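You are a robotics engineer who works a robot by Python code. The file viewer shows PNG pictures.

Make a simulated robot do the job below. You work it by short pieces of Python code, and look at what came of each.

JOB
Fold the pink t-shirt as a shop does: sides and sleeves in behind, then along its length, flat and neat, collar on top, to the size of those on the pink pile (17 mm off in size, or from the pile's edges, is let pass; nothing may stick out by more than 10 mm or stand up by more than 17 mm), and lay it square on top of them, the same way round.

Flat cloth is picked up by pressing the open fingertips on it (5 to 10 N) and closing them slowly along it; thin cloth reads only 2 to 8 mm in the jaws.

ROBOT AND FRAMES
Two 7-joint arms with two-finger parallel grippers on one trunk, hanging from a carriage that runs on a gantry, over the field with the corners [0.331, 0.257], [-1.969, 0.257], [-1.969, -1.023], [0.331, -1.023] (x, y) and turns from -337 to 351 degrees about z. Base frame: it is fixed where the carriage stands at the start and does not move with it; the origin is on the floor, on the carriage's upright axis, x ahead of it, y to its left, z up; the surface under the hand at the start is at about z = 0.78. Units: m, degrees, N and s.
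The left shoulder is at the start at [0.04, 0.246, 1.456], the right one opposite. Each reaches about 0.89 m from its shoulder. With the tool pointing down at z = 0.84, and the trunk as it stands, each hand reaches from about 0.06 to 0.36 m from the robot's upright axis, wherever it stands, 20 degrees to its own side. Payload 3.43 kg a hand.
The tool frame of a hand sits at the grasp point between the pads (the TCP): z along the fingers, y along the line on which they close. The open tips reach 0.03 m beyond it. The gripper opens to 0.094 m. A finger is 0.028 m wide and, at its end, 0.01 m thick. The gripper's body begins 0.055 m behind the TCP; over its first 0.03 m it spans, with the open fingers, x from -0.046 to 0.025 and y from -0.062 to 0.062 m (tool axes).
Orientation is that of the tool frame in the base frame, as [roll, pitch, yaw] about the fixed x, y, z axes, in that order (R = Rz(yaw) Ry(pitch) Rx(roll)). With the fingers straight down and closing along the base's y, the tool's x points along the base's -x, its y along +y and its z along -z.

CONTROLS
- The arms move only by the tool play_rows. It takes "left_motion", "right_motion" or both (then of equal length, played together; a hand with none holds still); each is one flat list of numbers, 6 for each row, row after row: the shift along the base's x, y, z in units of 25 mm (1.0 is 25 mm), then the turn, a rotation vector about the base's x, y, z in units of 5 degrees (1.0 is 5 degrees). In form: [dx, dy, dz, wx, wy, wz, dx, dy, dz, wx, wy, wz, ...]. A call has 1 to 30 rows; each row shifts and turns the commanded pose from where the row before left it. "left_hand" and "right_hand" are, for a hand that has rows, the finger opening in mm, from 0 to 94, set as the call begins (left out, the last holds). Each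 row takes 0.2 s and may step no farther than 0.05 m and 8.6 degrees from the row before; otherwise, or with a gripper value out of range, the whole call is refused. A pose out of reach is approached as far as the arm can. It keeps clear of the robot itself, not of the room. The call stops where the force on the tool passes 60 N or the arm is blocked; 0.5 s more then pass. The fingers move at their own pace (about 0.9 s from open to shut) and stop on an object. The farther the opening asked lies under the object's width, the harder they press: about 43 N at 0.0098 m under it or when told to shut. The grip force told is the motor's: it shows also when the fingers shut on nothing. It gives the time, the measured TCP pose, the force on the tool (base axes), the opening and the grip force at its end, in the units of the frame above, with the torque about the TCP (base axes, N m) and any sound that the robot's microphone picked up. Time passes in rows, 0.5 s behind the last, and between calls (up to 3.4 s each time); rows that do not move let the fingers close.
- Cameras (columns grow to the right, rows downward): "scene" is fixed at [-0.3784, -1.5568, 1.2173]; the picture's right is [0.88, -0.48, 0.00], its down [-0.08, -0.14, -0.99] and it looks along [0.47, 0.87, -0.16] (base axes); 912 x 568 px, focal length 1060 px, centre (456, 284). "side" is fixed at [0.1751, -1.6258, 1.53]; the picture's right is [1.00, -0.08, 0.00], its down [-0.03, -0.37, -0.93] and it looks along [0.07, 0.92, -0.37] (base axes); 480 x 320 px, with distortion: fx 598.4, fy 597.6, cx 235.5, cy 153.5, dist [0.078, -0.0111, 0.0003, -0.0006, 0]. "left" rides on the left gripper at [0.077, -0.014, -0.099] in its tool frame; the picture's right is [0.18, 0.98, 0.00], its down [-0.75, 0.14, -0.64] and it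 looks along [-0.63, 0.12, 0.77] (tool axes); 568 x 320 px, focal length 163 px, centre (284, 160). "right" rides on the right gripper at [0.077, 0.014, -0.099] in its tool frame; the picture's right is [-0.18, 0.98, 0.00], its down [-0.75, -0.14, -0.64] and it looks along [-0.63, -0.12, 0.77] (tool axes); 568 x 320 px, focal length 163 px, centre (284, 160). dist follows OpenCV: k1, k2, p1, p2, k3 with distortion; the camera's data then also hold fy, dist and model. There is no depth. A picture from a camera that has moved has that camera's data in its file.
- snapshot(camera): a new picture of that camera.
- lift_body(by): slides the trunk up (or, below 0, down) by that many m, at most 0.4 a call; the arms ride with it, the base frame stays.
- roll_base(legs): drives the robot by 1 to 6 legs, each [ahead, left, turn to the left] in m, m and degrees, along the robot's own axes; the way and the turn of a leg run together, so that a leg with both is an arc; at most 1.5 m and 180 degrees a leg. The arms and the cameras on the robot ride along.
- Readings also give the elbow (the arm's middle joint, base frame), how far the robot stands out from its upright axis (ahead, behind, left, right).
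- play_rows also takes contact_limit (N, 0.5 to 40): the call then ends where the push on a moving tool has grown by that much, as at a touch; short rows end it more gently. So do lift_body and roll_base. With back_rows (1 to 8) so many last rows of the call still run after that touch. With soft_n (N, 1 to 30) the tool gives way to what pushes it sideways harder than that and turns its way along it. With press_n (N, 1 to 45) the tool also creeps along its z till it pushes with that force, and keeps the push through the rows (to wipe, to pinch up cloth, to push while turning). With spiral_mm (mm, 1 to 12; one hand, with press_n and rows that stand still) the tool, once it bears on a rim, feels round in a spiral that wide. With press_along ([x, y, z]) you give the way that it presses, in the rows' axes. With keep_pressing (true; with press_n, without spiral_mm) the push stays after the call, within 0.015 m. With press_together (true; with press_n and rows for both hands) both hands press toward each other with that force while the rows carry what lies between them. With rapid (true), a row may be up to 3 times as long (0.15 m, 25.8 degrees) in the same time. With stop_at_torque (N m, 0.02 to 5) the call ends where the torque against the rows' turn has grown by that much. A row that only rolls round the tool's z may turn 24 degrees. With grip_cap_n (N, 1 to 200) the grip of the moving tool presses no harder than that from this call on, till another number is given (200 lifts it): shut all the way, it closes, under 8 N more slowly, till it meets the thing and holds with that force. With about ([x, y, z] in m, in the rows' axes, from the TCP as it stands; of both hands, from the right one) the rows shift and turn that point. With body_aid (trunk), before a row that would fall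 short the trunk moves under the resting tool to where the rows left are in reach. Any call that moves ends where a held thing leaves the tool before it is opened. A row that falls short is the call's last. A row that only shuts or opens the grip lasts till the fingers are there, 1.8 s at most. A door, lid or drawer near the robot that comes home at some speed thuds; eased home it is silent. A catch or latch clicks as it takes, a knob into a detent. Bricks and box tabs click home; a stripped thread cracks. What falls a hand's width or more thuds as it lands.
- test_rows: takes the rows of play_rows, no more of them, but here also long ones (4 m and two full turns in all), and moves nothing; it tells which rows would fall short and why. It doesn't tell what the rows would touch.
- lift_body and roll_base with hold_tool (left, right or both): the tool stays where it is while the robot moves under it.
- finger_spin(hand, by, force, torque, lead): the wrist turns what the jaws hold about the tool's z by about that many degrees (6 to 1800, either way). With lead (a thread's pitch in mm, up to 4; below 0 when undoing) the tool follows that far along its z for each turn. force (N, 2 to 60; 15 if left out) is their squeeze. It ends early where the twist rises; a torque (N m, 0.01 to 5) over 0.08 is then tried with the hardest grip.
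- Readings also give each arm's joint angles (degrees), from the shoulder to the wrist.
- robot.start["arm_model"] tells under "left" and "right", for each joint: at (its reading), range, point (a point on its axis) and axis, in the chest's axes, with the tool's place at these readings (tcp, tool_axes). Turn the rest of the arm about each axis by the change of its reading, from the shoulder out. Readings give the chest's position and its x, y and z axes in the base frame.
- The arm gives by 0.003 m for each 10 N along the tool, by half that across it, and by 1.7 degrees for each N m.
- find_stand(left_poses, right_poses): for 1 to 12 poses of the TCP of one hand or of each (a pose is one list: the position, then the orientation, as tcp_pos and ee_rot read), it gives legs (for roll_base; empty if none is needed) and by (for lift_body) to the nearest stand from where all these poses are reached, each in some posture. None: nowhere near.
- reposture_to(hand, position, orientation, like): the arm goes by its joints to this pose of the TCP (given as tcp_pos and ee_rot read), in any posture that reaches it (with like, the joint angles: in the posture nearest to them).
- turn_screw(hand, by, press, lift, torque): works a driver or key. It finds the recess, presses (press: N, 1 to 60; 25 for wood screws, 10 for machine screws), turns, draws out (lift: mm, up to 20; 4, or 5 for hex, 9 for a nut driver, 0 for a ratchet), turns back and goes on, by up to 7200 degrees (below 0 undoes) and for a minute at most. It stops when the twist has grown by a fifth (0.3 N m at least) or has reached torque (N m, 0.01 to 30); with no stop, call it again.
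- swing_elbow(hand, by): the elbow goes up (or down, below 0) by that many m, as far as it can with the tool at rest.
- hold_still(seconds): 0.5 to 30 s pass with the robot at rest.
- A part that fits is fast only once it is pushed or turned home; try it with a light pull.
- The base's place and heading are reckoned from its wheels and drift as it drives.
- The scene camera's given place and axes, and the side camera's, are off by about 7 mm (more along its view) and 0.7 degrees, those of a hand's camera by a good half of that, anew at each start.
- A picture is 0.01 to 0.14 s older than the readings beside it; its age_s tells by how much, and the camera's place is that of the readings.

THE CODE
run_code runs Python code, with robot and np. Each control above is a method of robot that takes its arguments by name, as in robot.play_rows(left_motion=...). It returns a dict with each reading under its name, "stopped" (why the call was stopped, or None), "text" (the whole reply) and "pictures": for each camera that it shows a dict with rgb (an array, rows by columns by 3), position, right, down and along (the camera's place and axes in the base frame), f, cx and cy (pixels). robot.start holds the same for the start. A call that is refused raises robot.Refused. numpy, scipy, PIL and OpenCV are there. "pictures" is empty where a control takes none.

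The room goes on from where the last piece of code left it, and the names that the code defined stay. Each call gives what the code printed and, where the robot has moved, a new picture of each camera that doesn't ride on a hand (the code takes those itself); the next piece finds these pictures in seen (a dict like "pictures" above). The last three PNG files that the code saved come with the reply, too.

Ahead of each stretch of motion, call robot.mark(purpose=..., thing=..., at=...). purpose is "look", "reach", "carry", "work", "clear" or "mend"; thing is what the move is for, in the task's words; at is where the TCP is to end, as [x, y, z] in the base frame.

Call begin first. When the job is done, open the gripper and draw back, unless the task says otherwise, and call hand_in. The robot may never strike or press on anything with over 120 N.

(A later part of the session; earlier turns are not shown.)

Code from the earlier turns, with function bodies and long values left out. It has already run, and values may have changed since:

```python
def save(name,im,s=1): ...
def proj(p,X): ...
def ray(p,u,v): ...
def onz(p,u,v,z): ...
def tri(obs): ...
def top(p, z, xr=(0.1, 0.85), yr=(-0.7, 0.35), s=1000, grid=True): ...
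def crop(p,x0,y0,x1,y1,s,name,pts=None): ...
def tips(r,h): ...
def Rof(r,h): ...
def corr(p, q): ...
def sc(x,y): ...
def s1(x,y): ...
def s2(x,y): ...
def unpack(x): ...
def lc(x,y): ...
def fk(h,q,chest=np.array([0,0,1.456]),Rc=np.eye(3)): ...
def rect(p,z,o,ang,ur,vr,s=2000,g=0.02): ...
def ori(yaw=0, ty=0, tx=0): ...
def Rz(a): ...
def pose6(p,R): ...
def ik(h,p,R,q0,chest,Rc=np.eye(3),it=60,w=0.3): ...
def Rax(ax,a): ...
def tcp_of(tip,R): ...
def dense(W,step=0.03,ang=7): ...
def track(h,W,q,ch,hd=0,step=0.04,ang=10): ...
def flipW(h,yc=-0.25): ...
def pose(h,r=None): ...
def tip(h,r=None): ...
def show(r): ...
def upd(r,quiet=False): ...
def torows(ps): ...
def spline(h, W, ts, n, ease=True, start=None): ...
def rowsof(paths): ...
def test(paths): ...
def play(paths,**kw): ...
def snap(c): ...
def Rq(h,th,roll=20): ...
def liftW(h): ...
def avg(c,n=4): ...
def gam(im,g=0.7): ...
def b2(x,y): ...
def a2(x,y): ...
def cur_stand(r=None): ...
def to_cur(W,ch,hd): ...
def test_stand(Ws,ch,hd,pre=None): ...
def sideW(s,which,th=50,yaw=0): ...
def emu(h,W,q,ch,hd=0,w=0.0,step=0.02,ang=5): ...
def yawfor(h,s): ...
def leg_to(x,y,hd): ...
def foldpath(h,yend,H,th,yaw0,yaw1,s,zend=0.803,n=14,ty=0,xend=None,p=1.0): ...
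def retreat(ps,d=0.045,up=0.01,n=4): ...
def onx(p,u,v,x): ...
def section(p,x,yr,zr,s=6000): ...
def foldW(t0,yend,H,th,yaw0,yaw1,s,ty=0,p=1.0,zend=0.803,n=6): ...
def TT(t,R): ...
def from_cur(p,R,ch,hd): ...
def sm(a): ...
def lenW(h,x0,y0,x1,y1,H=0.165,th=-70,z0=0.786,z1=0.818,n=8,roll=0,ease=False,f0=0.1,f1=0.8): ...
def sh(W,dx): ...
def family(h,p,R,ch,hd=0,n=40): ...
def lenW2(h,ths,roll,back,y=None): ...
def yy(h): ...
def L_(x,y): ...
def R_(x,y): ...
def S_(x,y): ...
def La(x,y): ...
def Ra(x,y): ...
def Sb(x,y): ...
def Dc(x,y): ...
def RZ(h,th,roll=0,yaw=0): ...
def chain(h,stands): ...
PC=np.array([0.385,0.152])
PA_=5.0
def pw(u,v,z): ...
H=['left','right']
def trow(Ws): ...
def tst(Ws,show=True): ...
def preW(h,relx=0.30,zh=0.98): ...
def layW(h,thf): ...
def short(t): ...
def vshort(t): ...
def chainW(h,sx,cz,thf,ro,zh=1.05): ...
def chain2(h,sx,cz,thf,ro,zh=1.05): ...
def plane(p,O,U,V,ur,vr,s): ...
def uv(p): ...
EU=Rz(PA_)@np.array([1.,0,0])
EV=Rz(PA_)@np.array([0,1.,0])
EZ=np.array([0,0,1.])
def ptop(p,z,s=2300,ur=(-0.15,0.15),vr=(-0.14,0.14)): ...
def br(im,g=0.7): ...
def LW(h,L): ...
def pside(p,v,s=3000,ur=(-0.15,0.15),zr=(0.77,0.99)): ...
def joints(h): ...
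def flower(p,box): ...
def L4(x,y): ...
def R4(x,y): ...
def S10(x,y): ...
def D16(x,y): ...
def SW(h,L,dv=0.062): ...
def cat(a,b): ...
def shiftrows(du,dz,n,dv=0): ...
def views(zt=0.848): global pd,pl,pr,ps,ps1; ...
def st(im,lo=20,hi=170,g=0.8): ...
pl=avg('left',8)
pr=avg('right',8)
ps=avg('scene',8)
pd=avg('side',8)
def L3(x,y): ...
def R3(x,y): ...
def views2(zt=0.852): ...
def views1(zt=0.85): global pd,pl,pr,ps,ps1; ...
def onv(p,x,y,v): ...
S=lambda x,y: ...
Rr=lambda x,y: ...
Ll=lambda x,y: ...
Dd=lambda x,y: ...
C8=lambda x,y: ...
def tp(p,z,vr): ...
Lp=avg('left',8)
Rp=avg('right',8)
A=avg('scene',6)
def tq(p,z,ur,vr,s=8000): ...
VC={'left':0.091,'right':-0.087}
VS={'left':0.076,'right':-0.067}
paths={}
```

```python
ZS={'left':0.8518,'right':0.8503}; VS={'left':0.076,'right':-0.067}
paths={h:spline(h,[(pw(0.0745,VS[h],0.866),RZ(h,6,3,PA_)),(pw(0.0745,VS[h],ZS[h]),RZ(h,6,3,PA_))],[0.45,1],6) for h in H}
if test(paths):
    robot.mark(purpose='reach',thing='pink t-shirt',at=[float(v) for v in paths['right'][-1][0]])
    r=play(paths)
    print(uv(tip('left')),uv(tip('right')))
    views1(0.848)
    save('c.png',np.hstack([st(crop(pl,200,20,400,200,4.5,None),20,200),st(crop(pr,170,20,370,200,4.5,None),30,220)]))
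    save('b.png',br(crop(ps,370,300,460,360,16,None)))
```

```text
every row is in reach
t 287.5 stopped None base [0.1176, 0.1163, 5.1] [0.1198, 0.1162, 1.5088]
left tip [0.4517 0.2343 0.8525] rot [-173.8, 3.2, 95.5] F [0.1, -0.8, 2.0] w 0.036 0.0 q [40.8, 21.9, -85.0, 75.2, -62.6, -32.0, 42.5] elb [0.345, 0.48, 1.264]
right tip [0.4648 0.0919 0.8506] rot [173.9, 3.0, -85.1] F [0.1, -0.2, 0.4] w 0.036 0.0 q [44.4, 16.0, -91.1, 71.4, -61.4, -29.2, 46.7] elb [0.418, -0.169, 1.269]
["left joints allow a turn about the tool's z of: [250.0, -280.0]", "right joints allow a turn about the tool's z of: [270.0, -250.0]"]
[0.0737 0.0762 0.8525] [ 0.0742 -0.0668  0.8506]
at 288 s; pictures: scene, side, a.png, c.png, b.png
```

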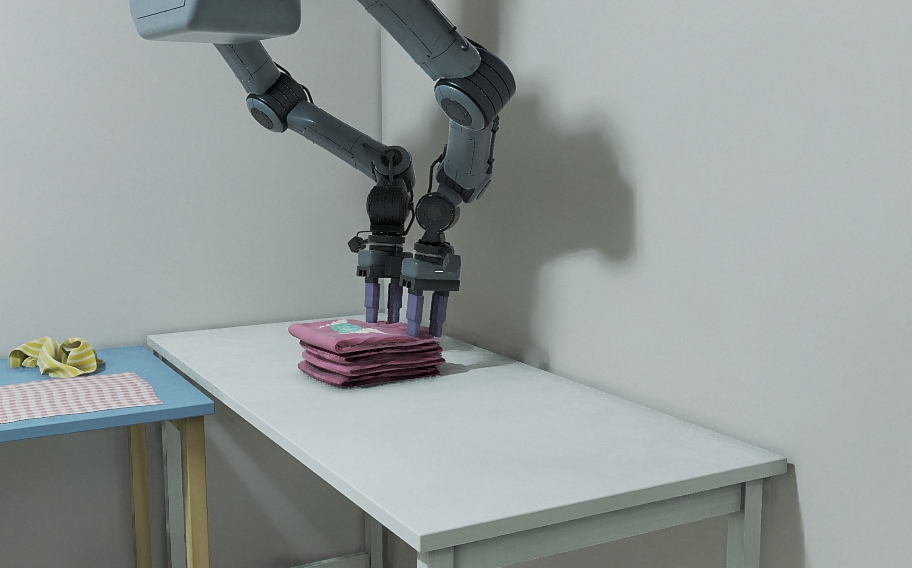

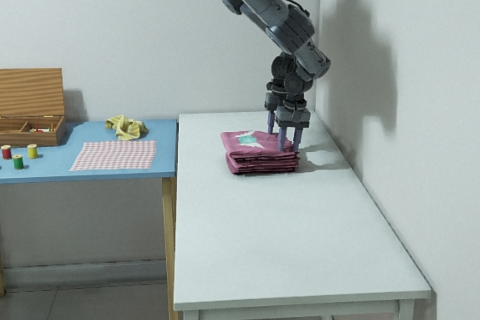

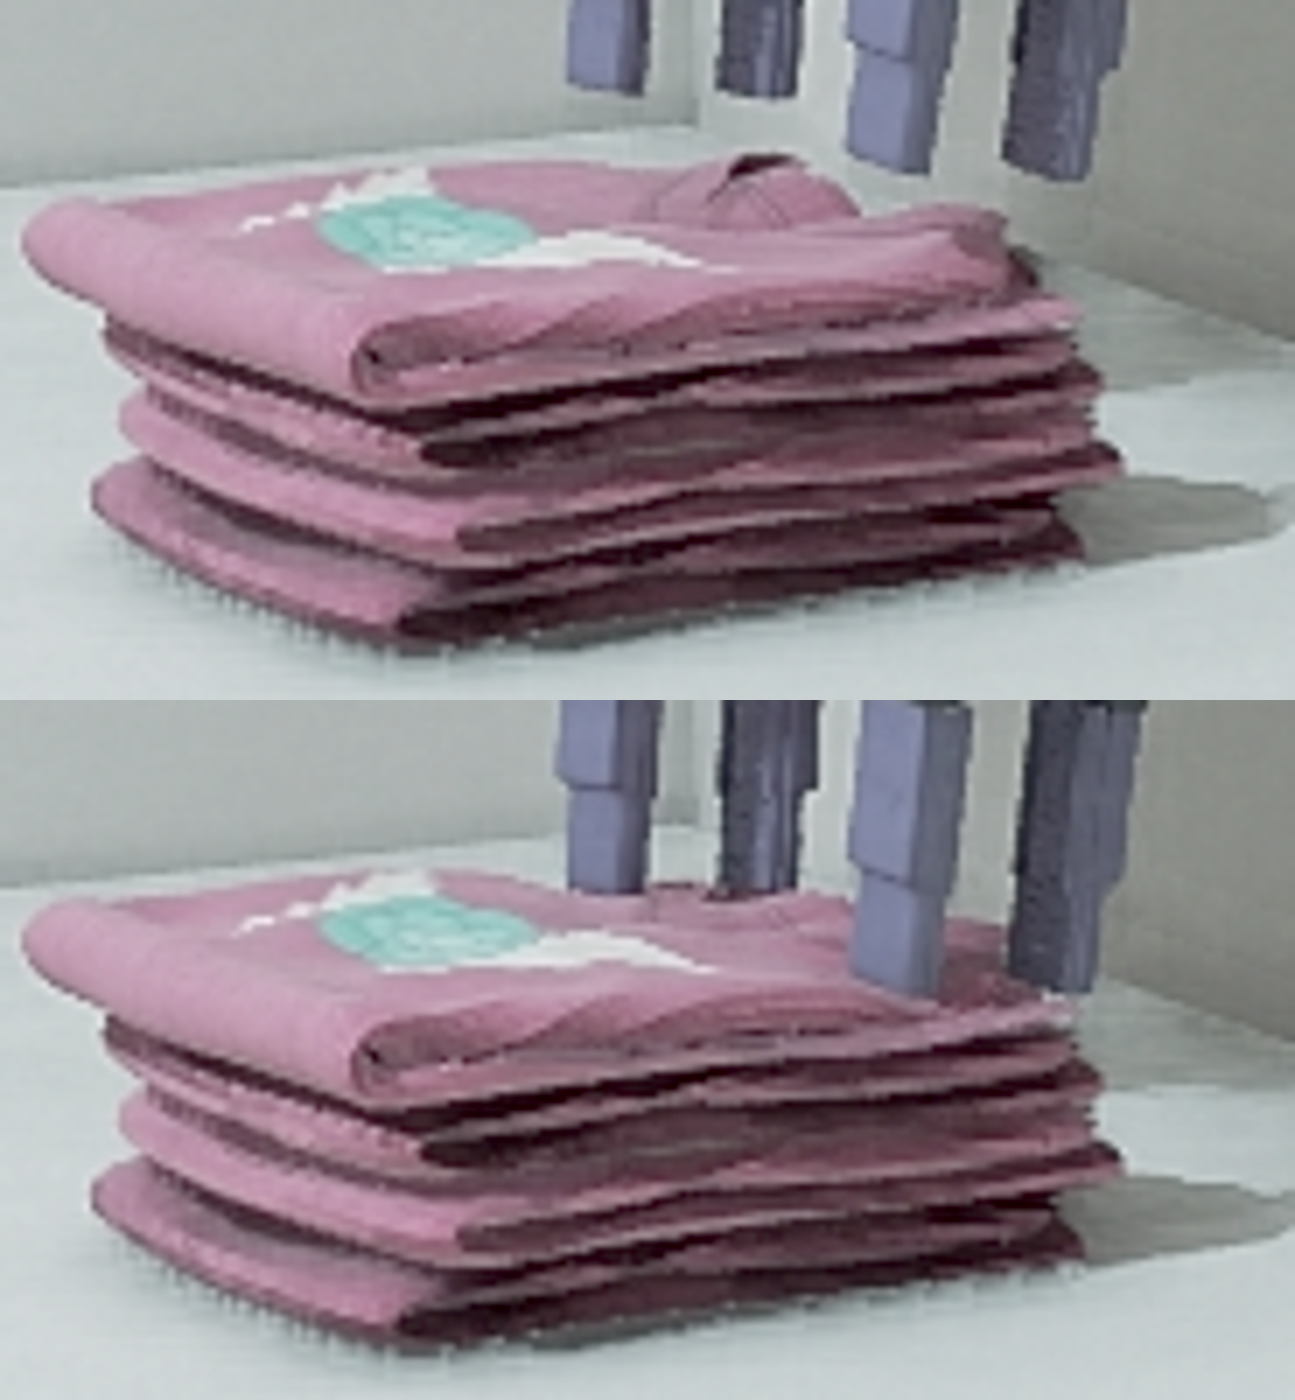

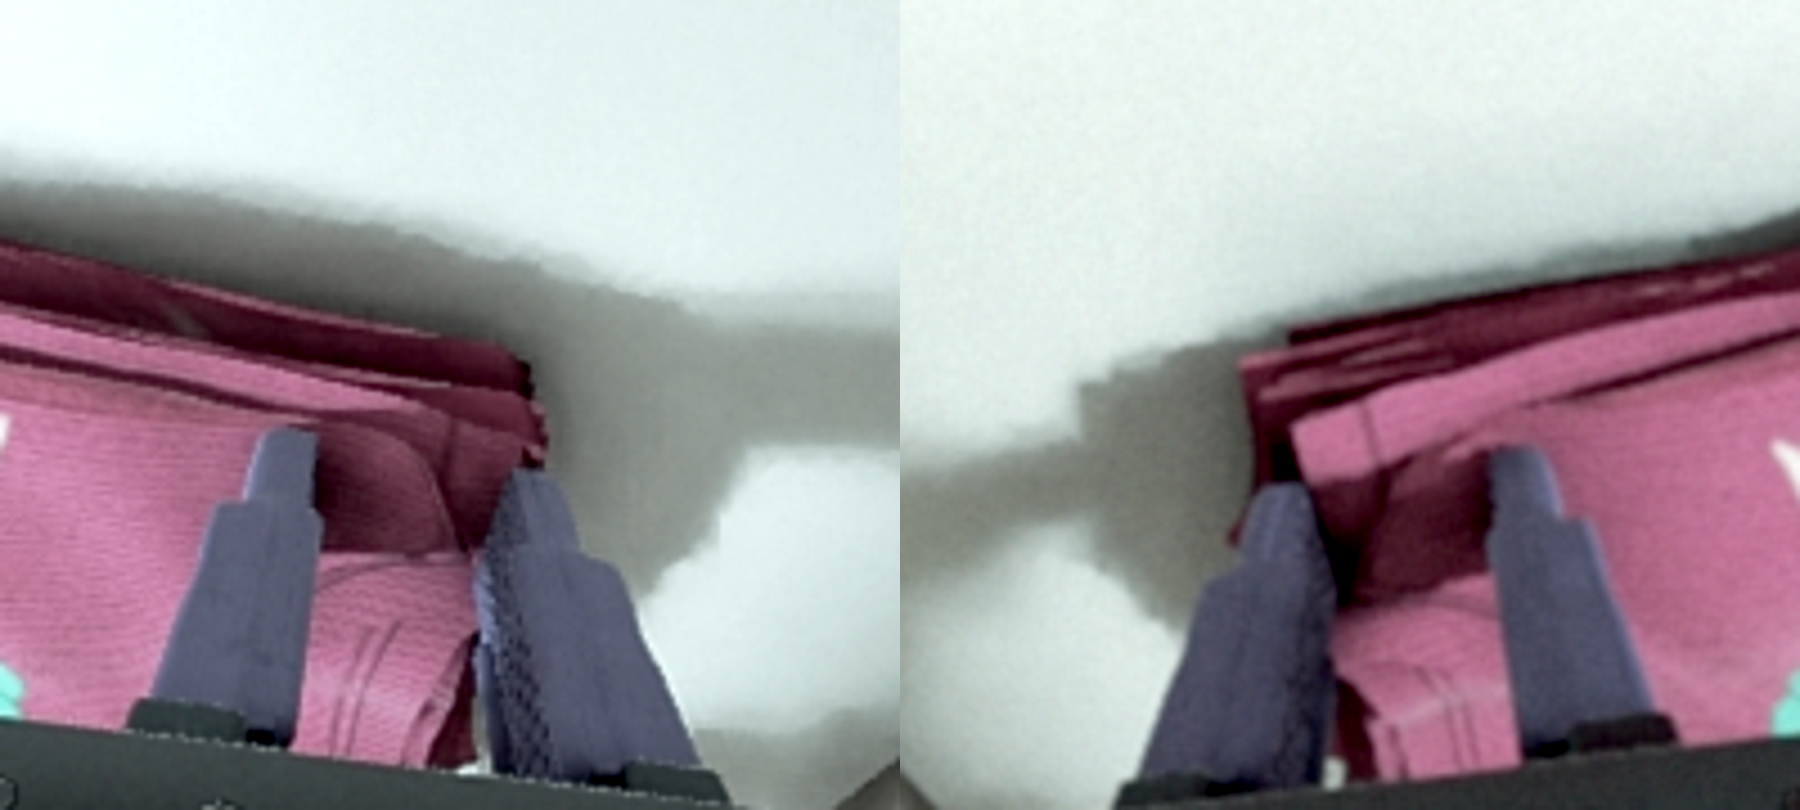

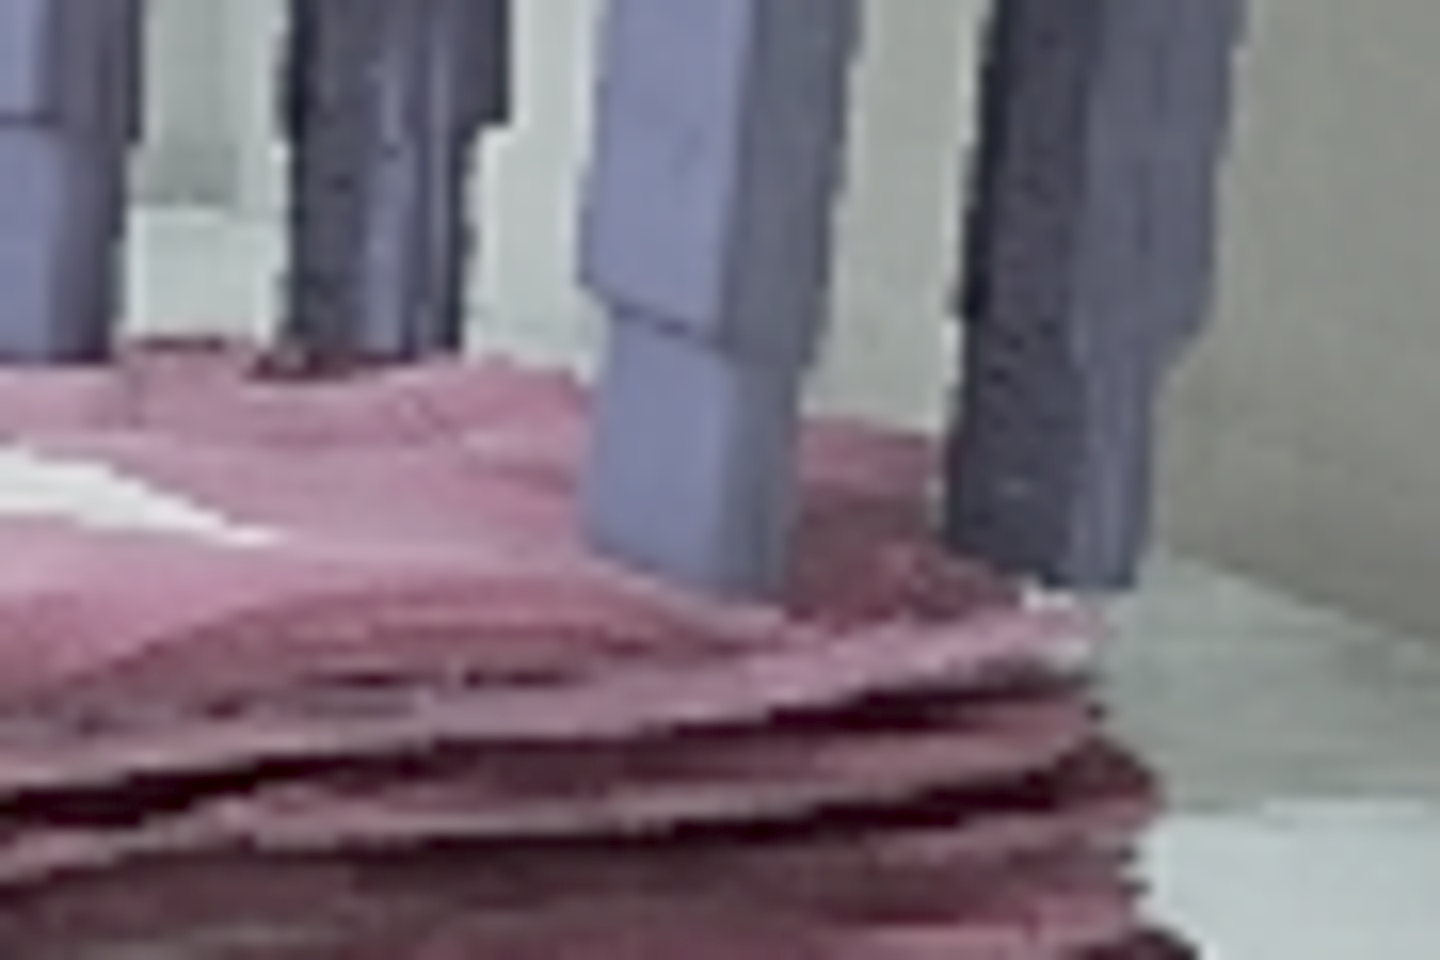

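```python
robot.mark(purpose='work',thing='pink t-shirt',at=[float(v) for v in pose('right')[0]-EU*0.0145])
ml=shiftrows(-0.0029,-0.001,1)+shiftrows(-0.0116,0.0005,4)+[0.0]*18
mr=shiftrows(-0.0029,-0.0005,1)+shiftrows(-0.0116,0.0005,4)+[0.0]*18
r=upd(robot.play_rows(left_motion=ml,right_motion=mr,left_hand=0,right_hand=0,grip_cap_n=7))
print(uv(tip('left')),uv(tip('right')))
def views3():
    views1(0.848)
    save('c.png',np.hstack([st(crop(pl,200,20,400,200,4.5,None),20,200),st(crop(pr,170,20,370,200,4.5,None),30,220)]))
    save('b.png',np.hstack([br(crop(ps,370,300,460,360,10,None)),br(crop(pd,255,120,315,160,15,None))]))
views3()
```

```text
t 290.0 stopped None base [0.1176, 0.1163, 5.1] [0.12, 0.1162, 1.5088]
left tip [0.4383 0.2322 0.8523] rot [-174.0, 3.0, 95.2] F [0.8, -1.2, 1.6] w 0.0128 2.4 q [39.8, 22.7, -85.4, 77.7, -62.5, -33.5, 43.7] elb [0.339, 0.484, 1.261]
right tip [0.4512 0.0905 0.8506] rot [174.0, 3.2, -85.1] F [-1.2, -0.4, 2.8] w 0.0121 2.5 q [43.3, 17.2, -91.3, 74.3, -61.0, -30.7, 47.9] elb [0.414, -0.177, 1.266]
["left joints allow a turn about the tool's z of: [250.0, -280.0]", "right joints allow a turn about the tool's z of: [270.0, -250.0]"]
[0.0601 0.0752 0.8523] [ 0.0606 -0.067   0.8506]
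at 291 s; pictures: scene, side, a.png, c.png, b.png
```

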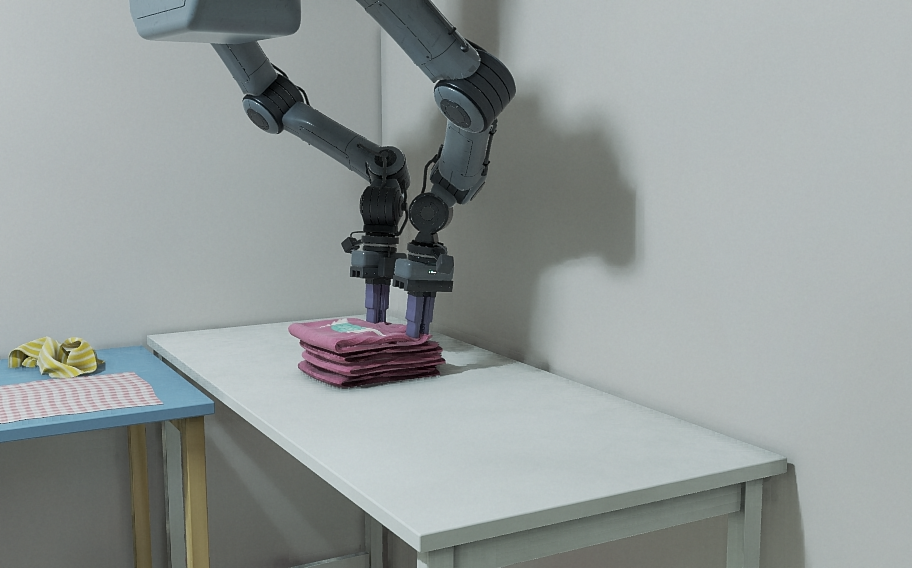

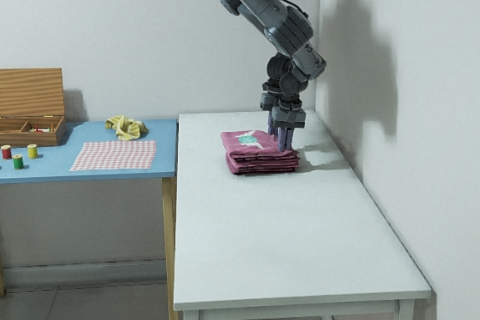

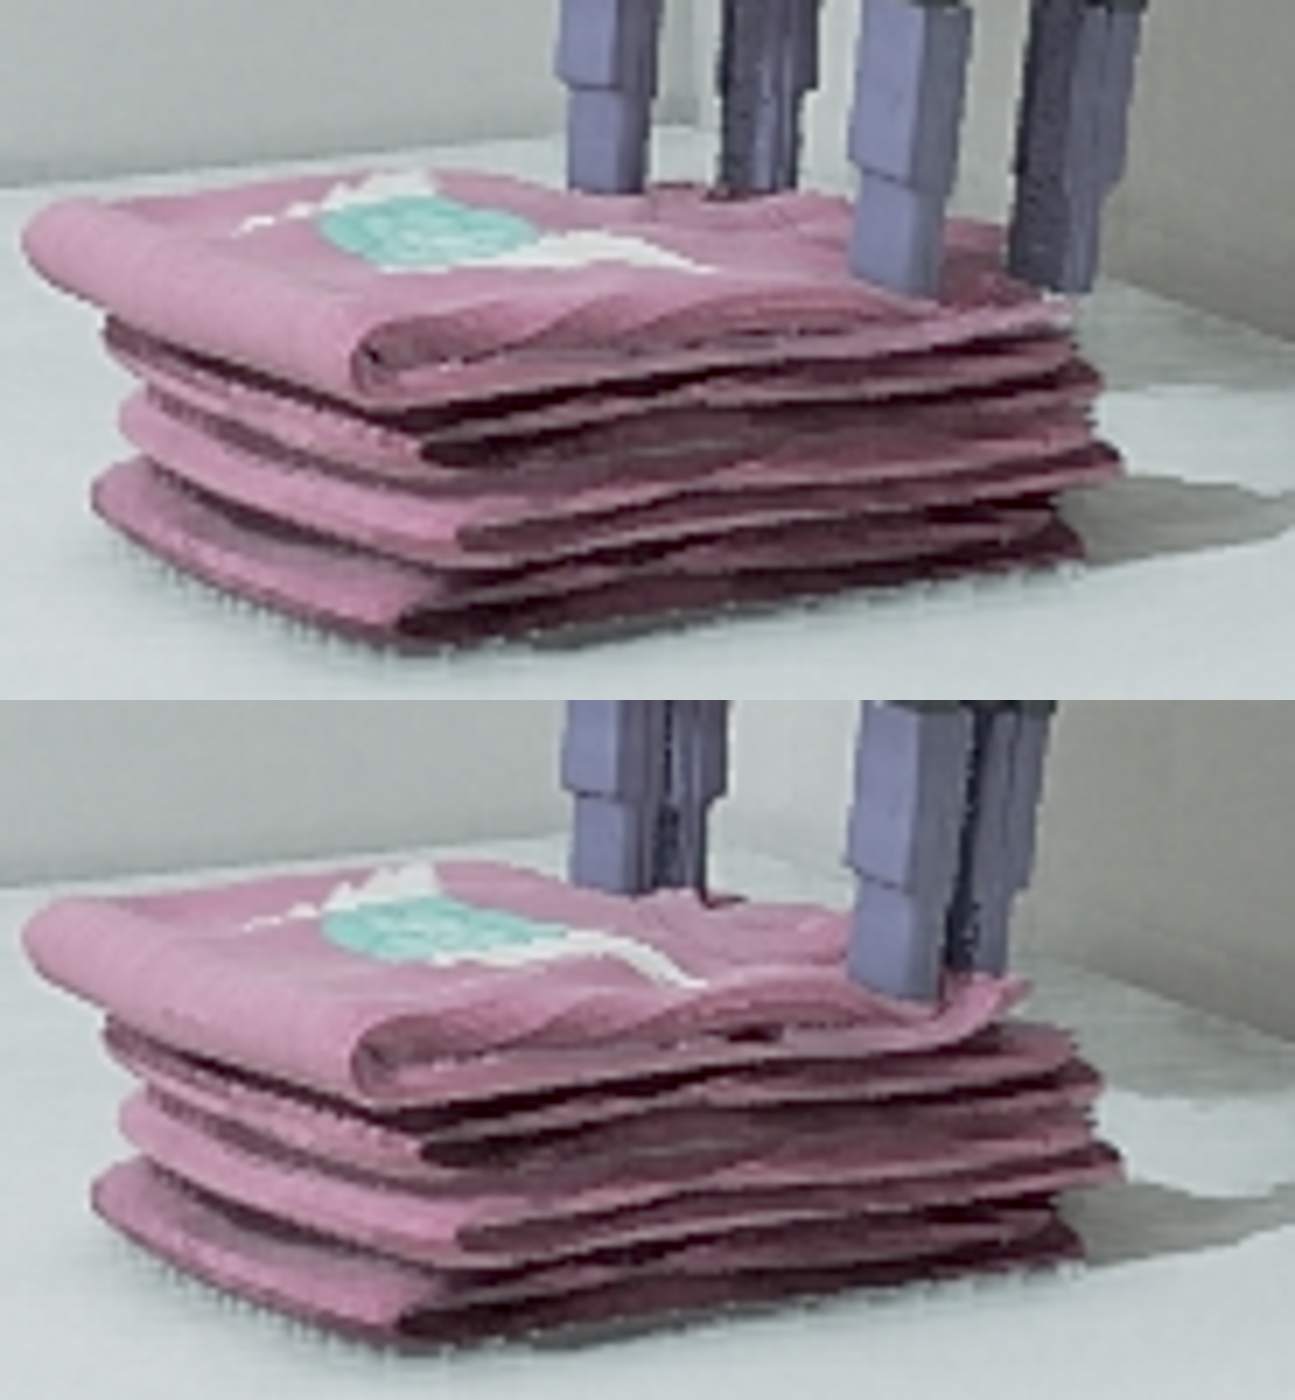

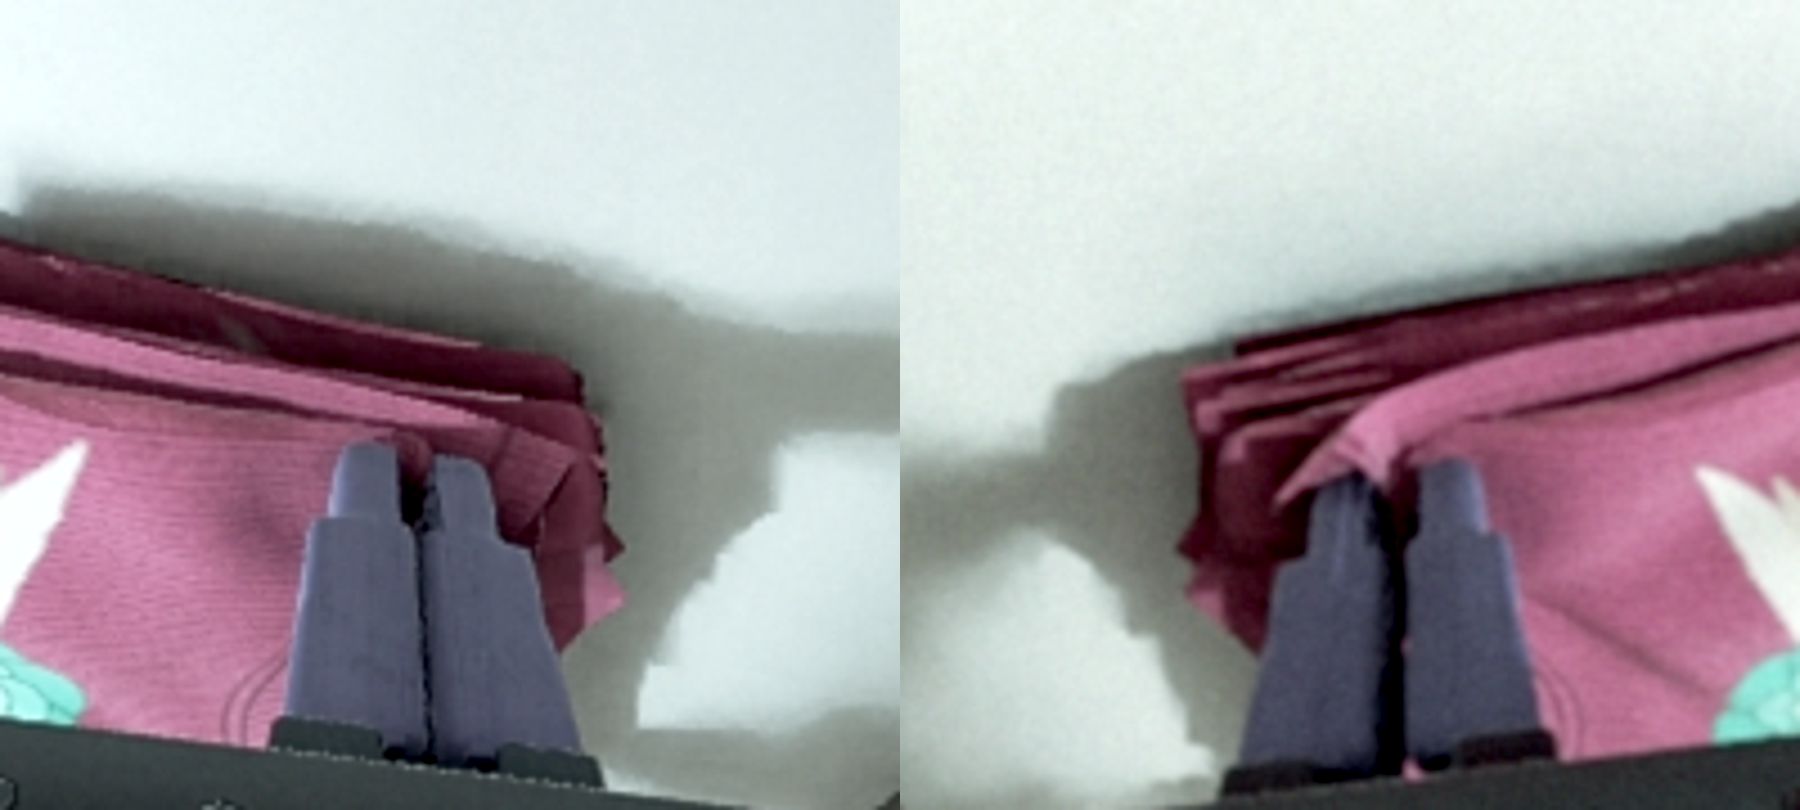

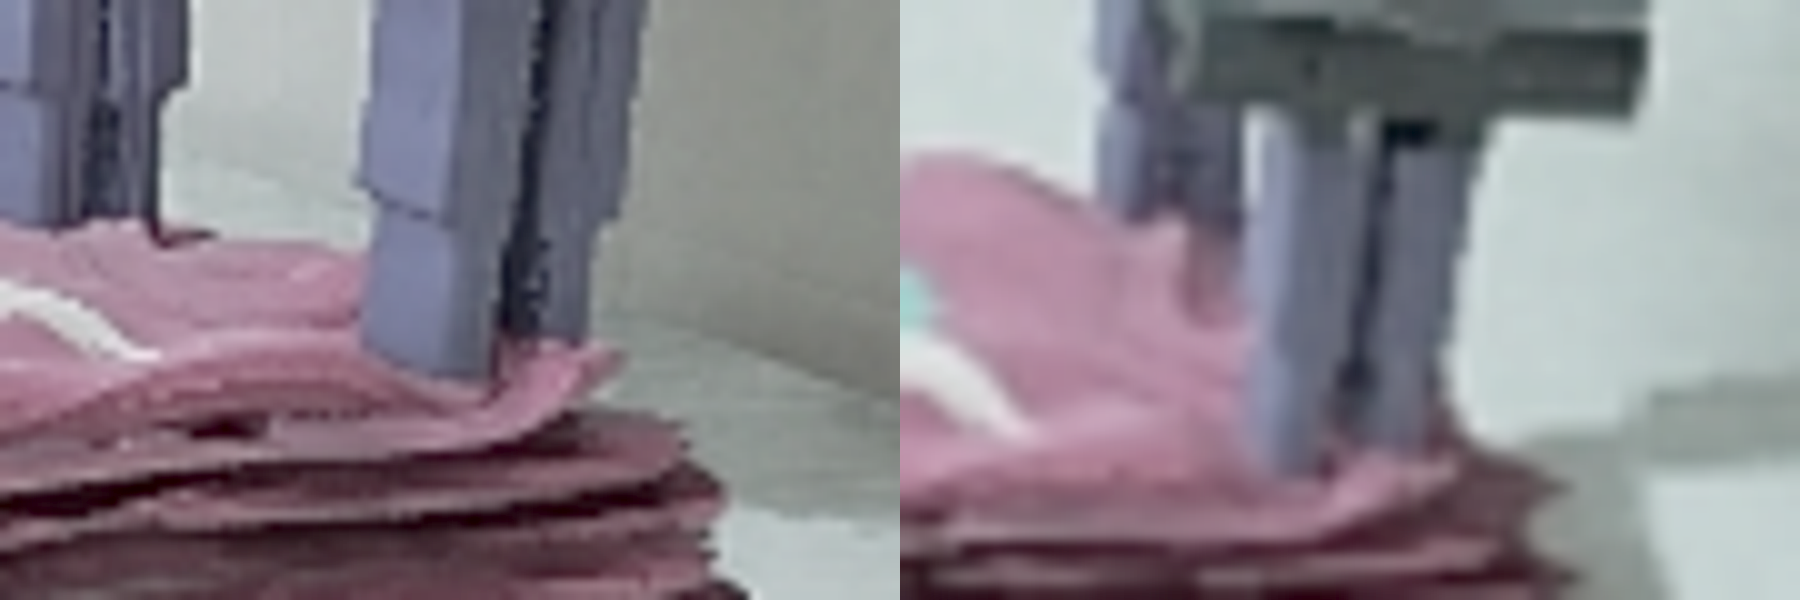

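```python
r=upd(robot.hold_still(seconds=0.5))
Lp=avg('left',6); Rp=avg('right',6); A=avg('scene',6)
save('a.png',np.hstack([st(crop(Lp,250,85,350,175,9,None),15,160),st(crop(Rp,220,85,320,175,9,None),25,180)]))
save('b.png',br(crop(A,350,305,455,355,16,None)))
save('c.png',np.hstack([st(tq(Lp,0.848,(0.0,0.13),(0.0,0.12),6000),20,170,0.8),st(tq(Rp,0.848,(0.0,0.13),(-0.12,0.0),6000),30,200,0.8)]))
```

```text
t 291.1 stopped None base [0.1176, 0.1163, 5.1] [0.1199, 0.1161, 1.5088]
left tip [0.4378 0.2325 0.8521] rot [-174.0, 3.1, 95.2] F [-0.5, -1.7, 2.7] w 0.006 4.4 q [39.7, 22.8, -85.4, 77.8, -62.4, -33.5, 43.6] elb [0.338, 0.485, 1.261]
right tip [0.4509 0.0908 0.8507] rot [174.0, 3.2, -85.1] F [-0.8, -0.7, 3.3] w 0.0088 4.8 q [43.3, 17.2, -91.3, 74.3, -61.0, -30.7, 47.9] elb [0.414, -0.176, 1.266]
at 297 s; pictures: scene, side, a.png, b.png, c.png
```

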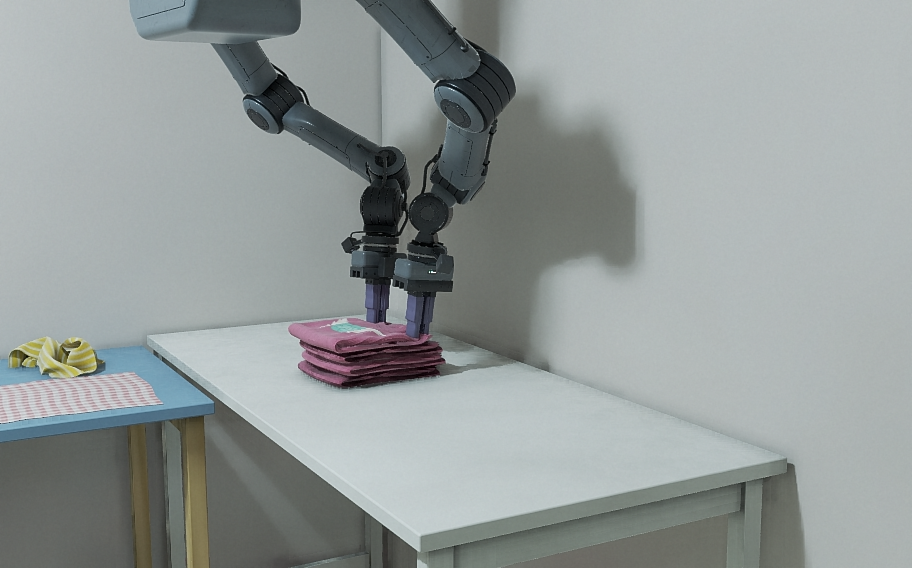

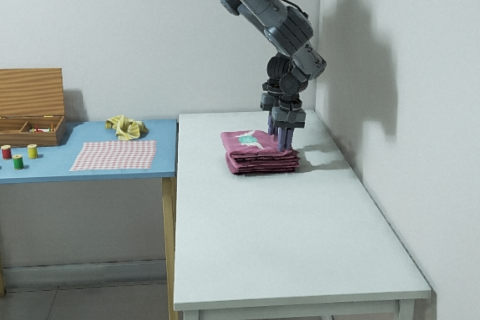

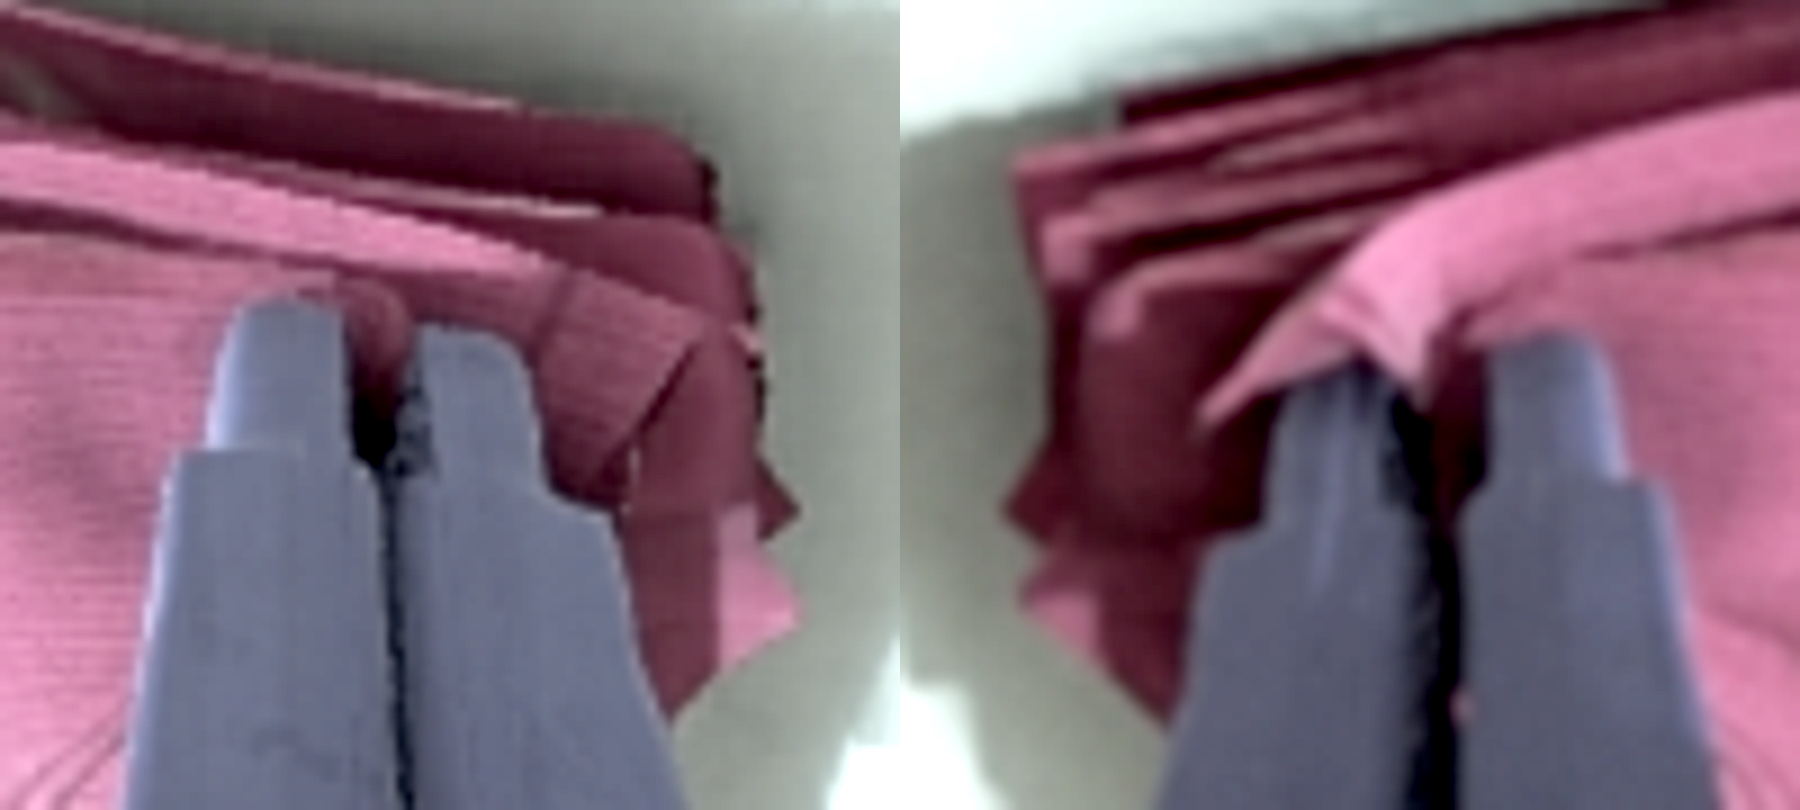

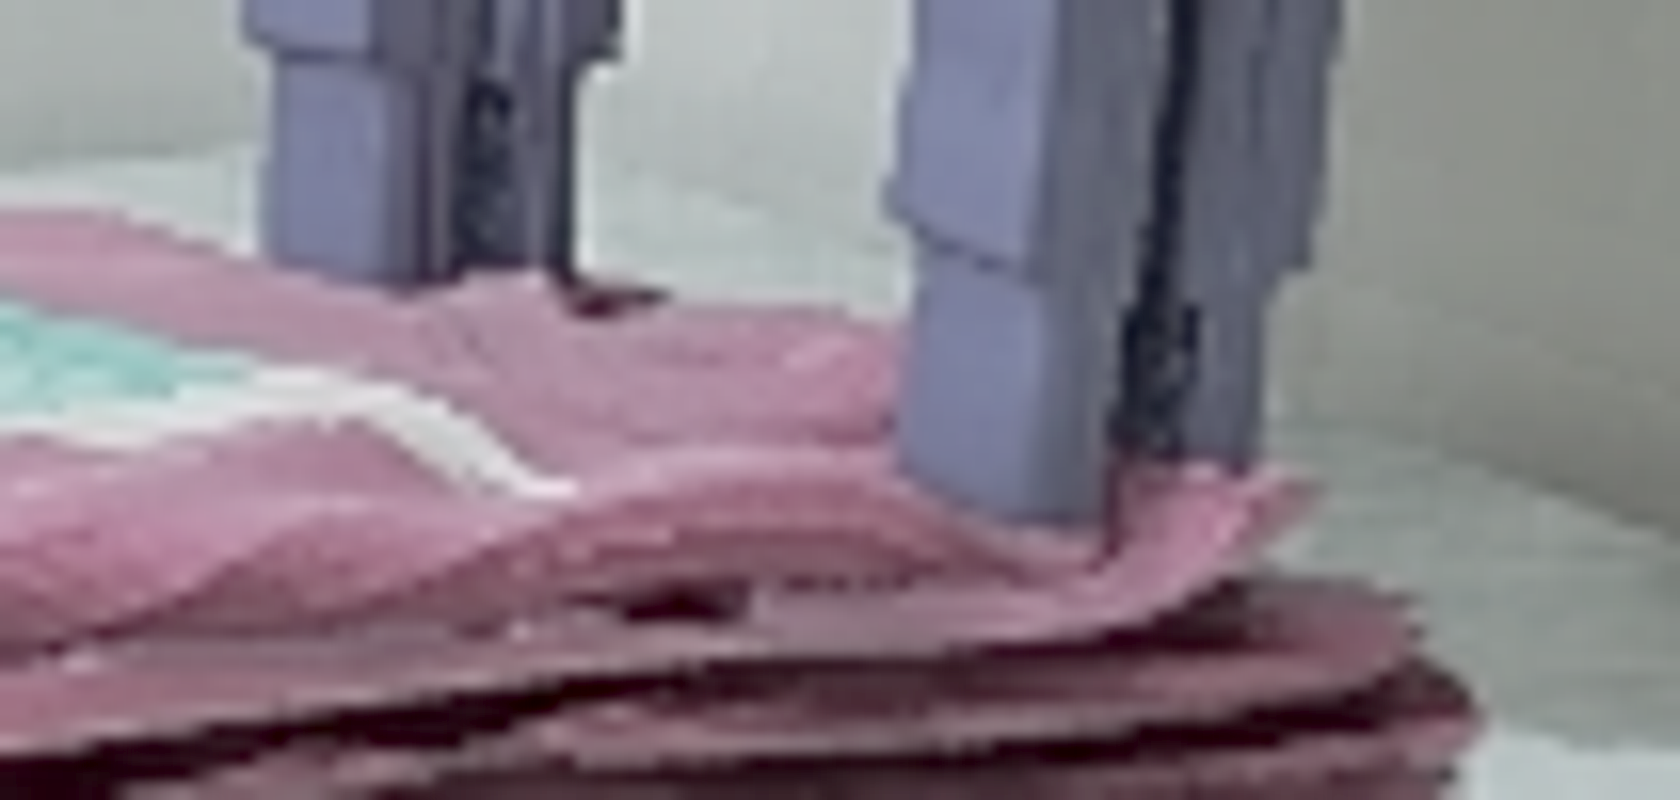

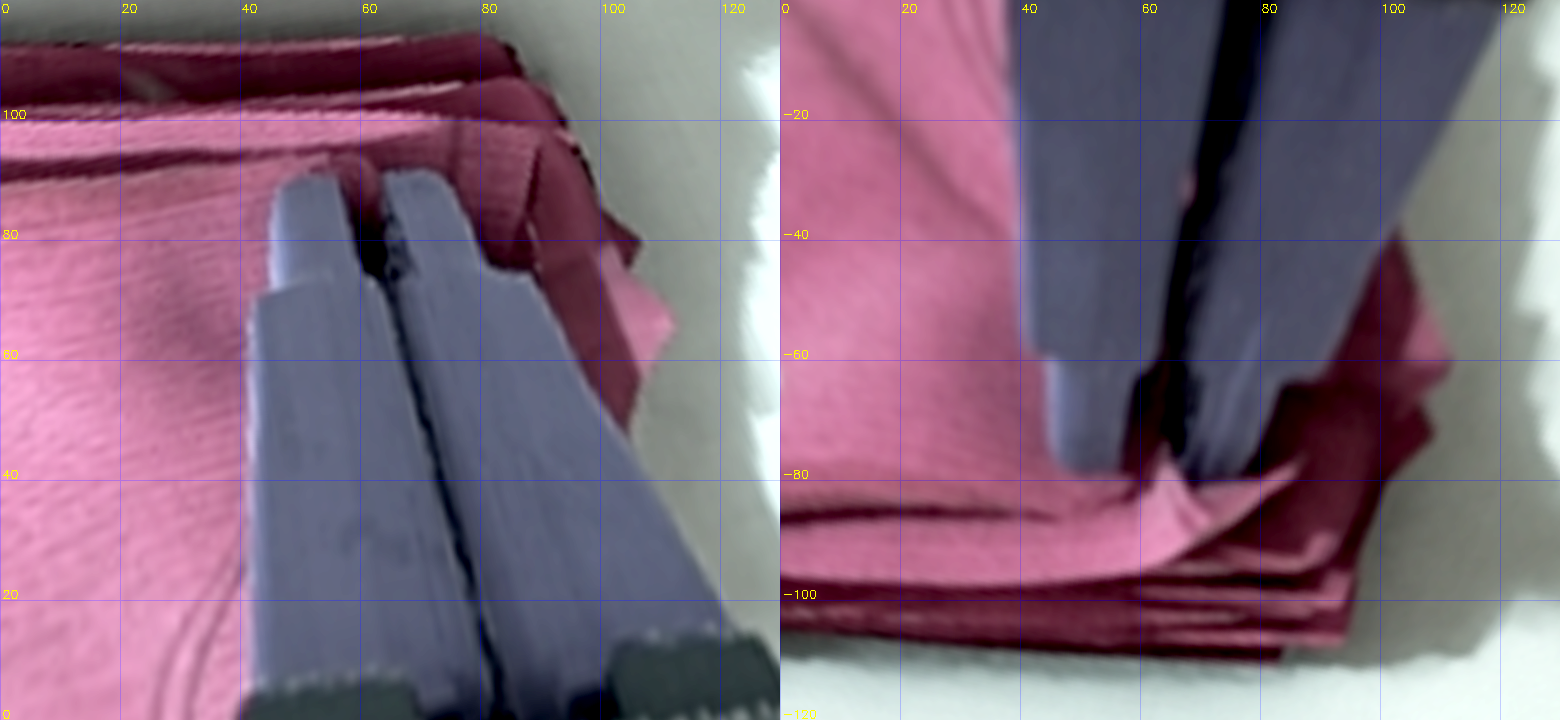

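```python
robot.mark(purpose='mend',thing='pink t-shirt',at=[float(v) for v in pose('right')[0]+EU*0.013+EZ*0.002])
t=uv(tip('right'))
P=spline('right',[(pw(t[0]+0.0135,t[1],t[2]+0.002),RZ('right',2,3,PA_))],[1],3,ease=False)
r=play({'right':P+[P[-1]]},right_hand=34)
print(uv(tip('left')),uv(tip('right')))
def views4():
    global Lp,Rp,A,A1
    A1=A
    Lp=avg('left',4); Rp=avg('right',4); A=avg('scene',4)
    save('a.png',np.hstack([st(crop(Lp,240,80,360,185,7.5,None),15,170),st(crop(Rp,210,80,330,185,7.5,None),25,190)]))
    save('b.png',np.vstack([br(crop(A1,285,300,460,360,10,None)),br(crop(A,285,300,460,360,10,None))]))
    save('c.png',np.hstack([st(tq(Lp,0.848,(0.0,0.13),(0.0,0.12),6000),20,170,0.8),st(tq(Rp,0.848,(0.0,0.13),(-0.12,0.0),6000),30,200,0.8)]))
views4()
```

```text
t 298.3 stopped None base [0.1176, 0.1163, 5.1] [0.1198, 0.1161, 1.5088]
left tip [0.4375 0.2325 0.8521] rot [-174.0, 3.1, 95.2] F [-0.5, -1.8, 2.7] w 0.0058 4.7 q [39.7, 22.8, -85.4, 77.8, -62.4, -33.5, 43.6] elb [0.339, 0.485, 1.261]
right tip [0.4638 0.0918 0.8526] rot [178.1, 2.8, -85.0] F [-1.5, -0.7, 1.2] w 0.034 1.0 q [43.7, 17.9, -92.1, 76.1, -58.3, -34.2, 47.6] elb [0.415, -0.181, 1.268]
["right joints allow a turn about the tool's z of: [270.0, -250.0]"]
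[0.0593 0.0756 0.8521] [ 0.0732 -0.0669  0.8526]
at 301 s; pictures: scene, side, a.png, b.png, c.png
```

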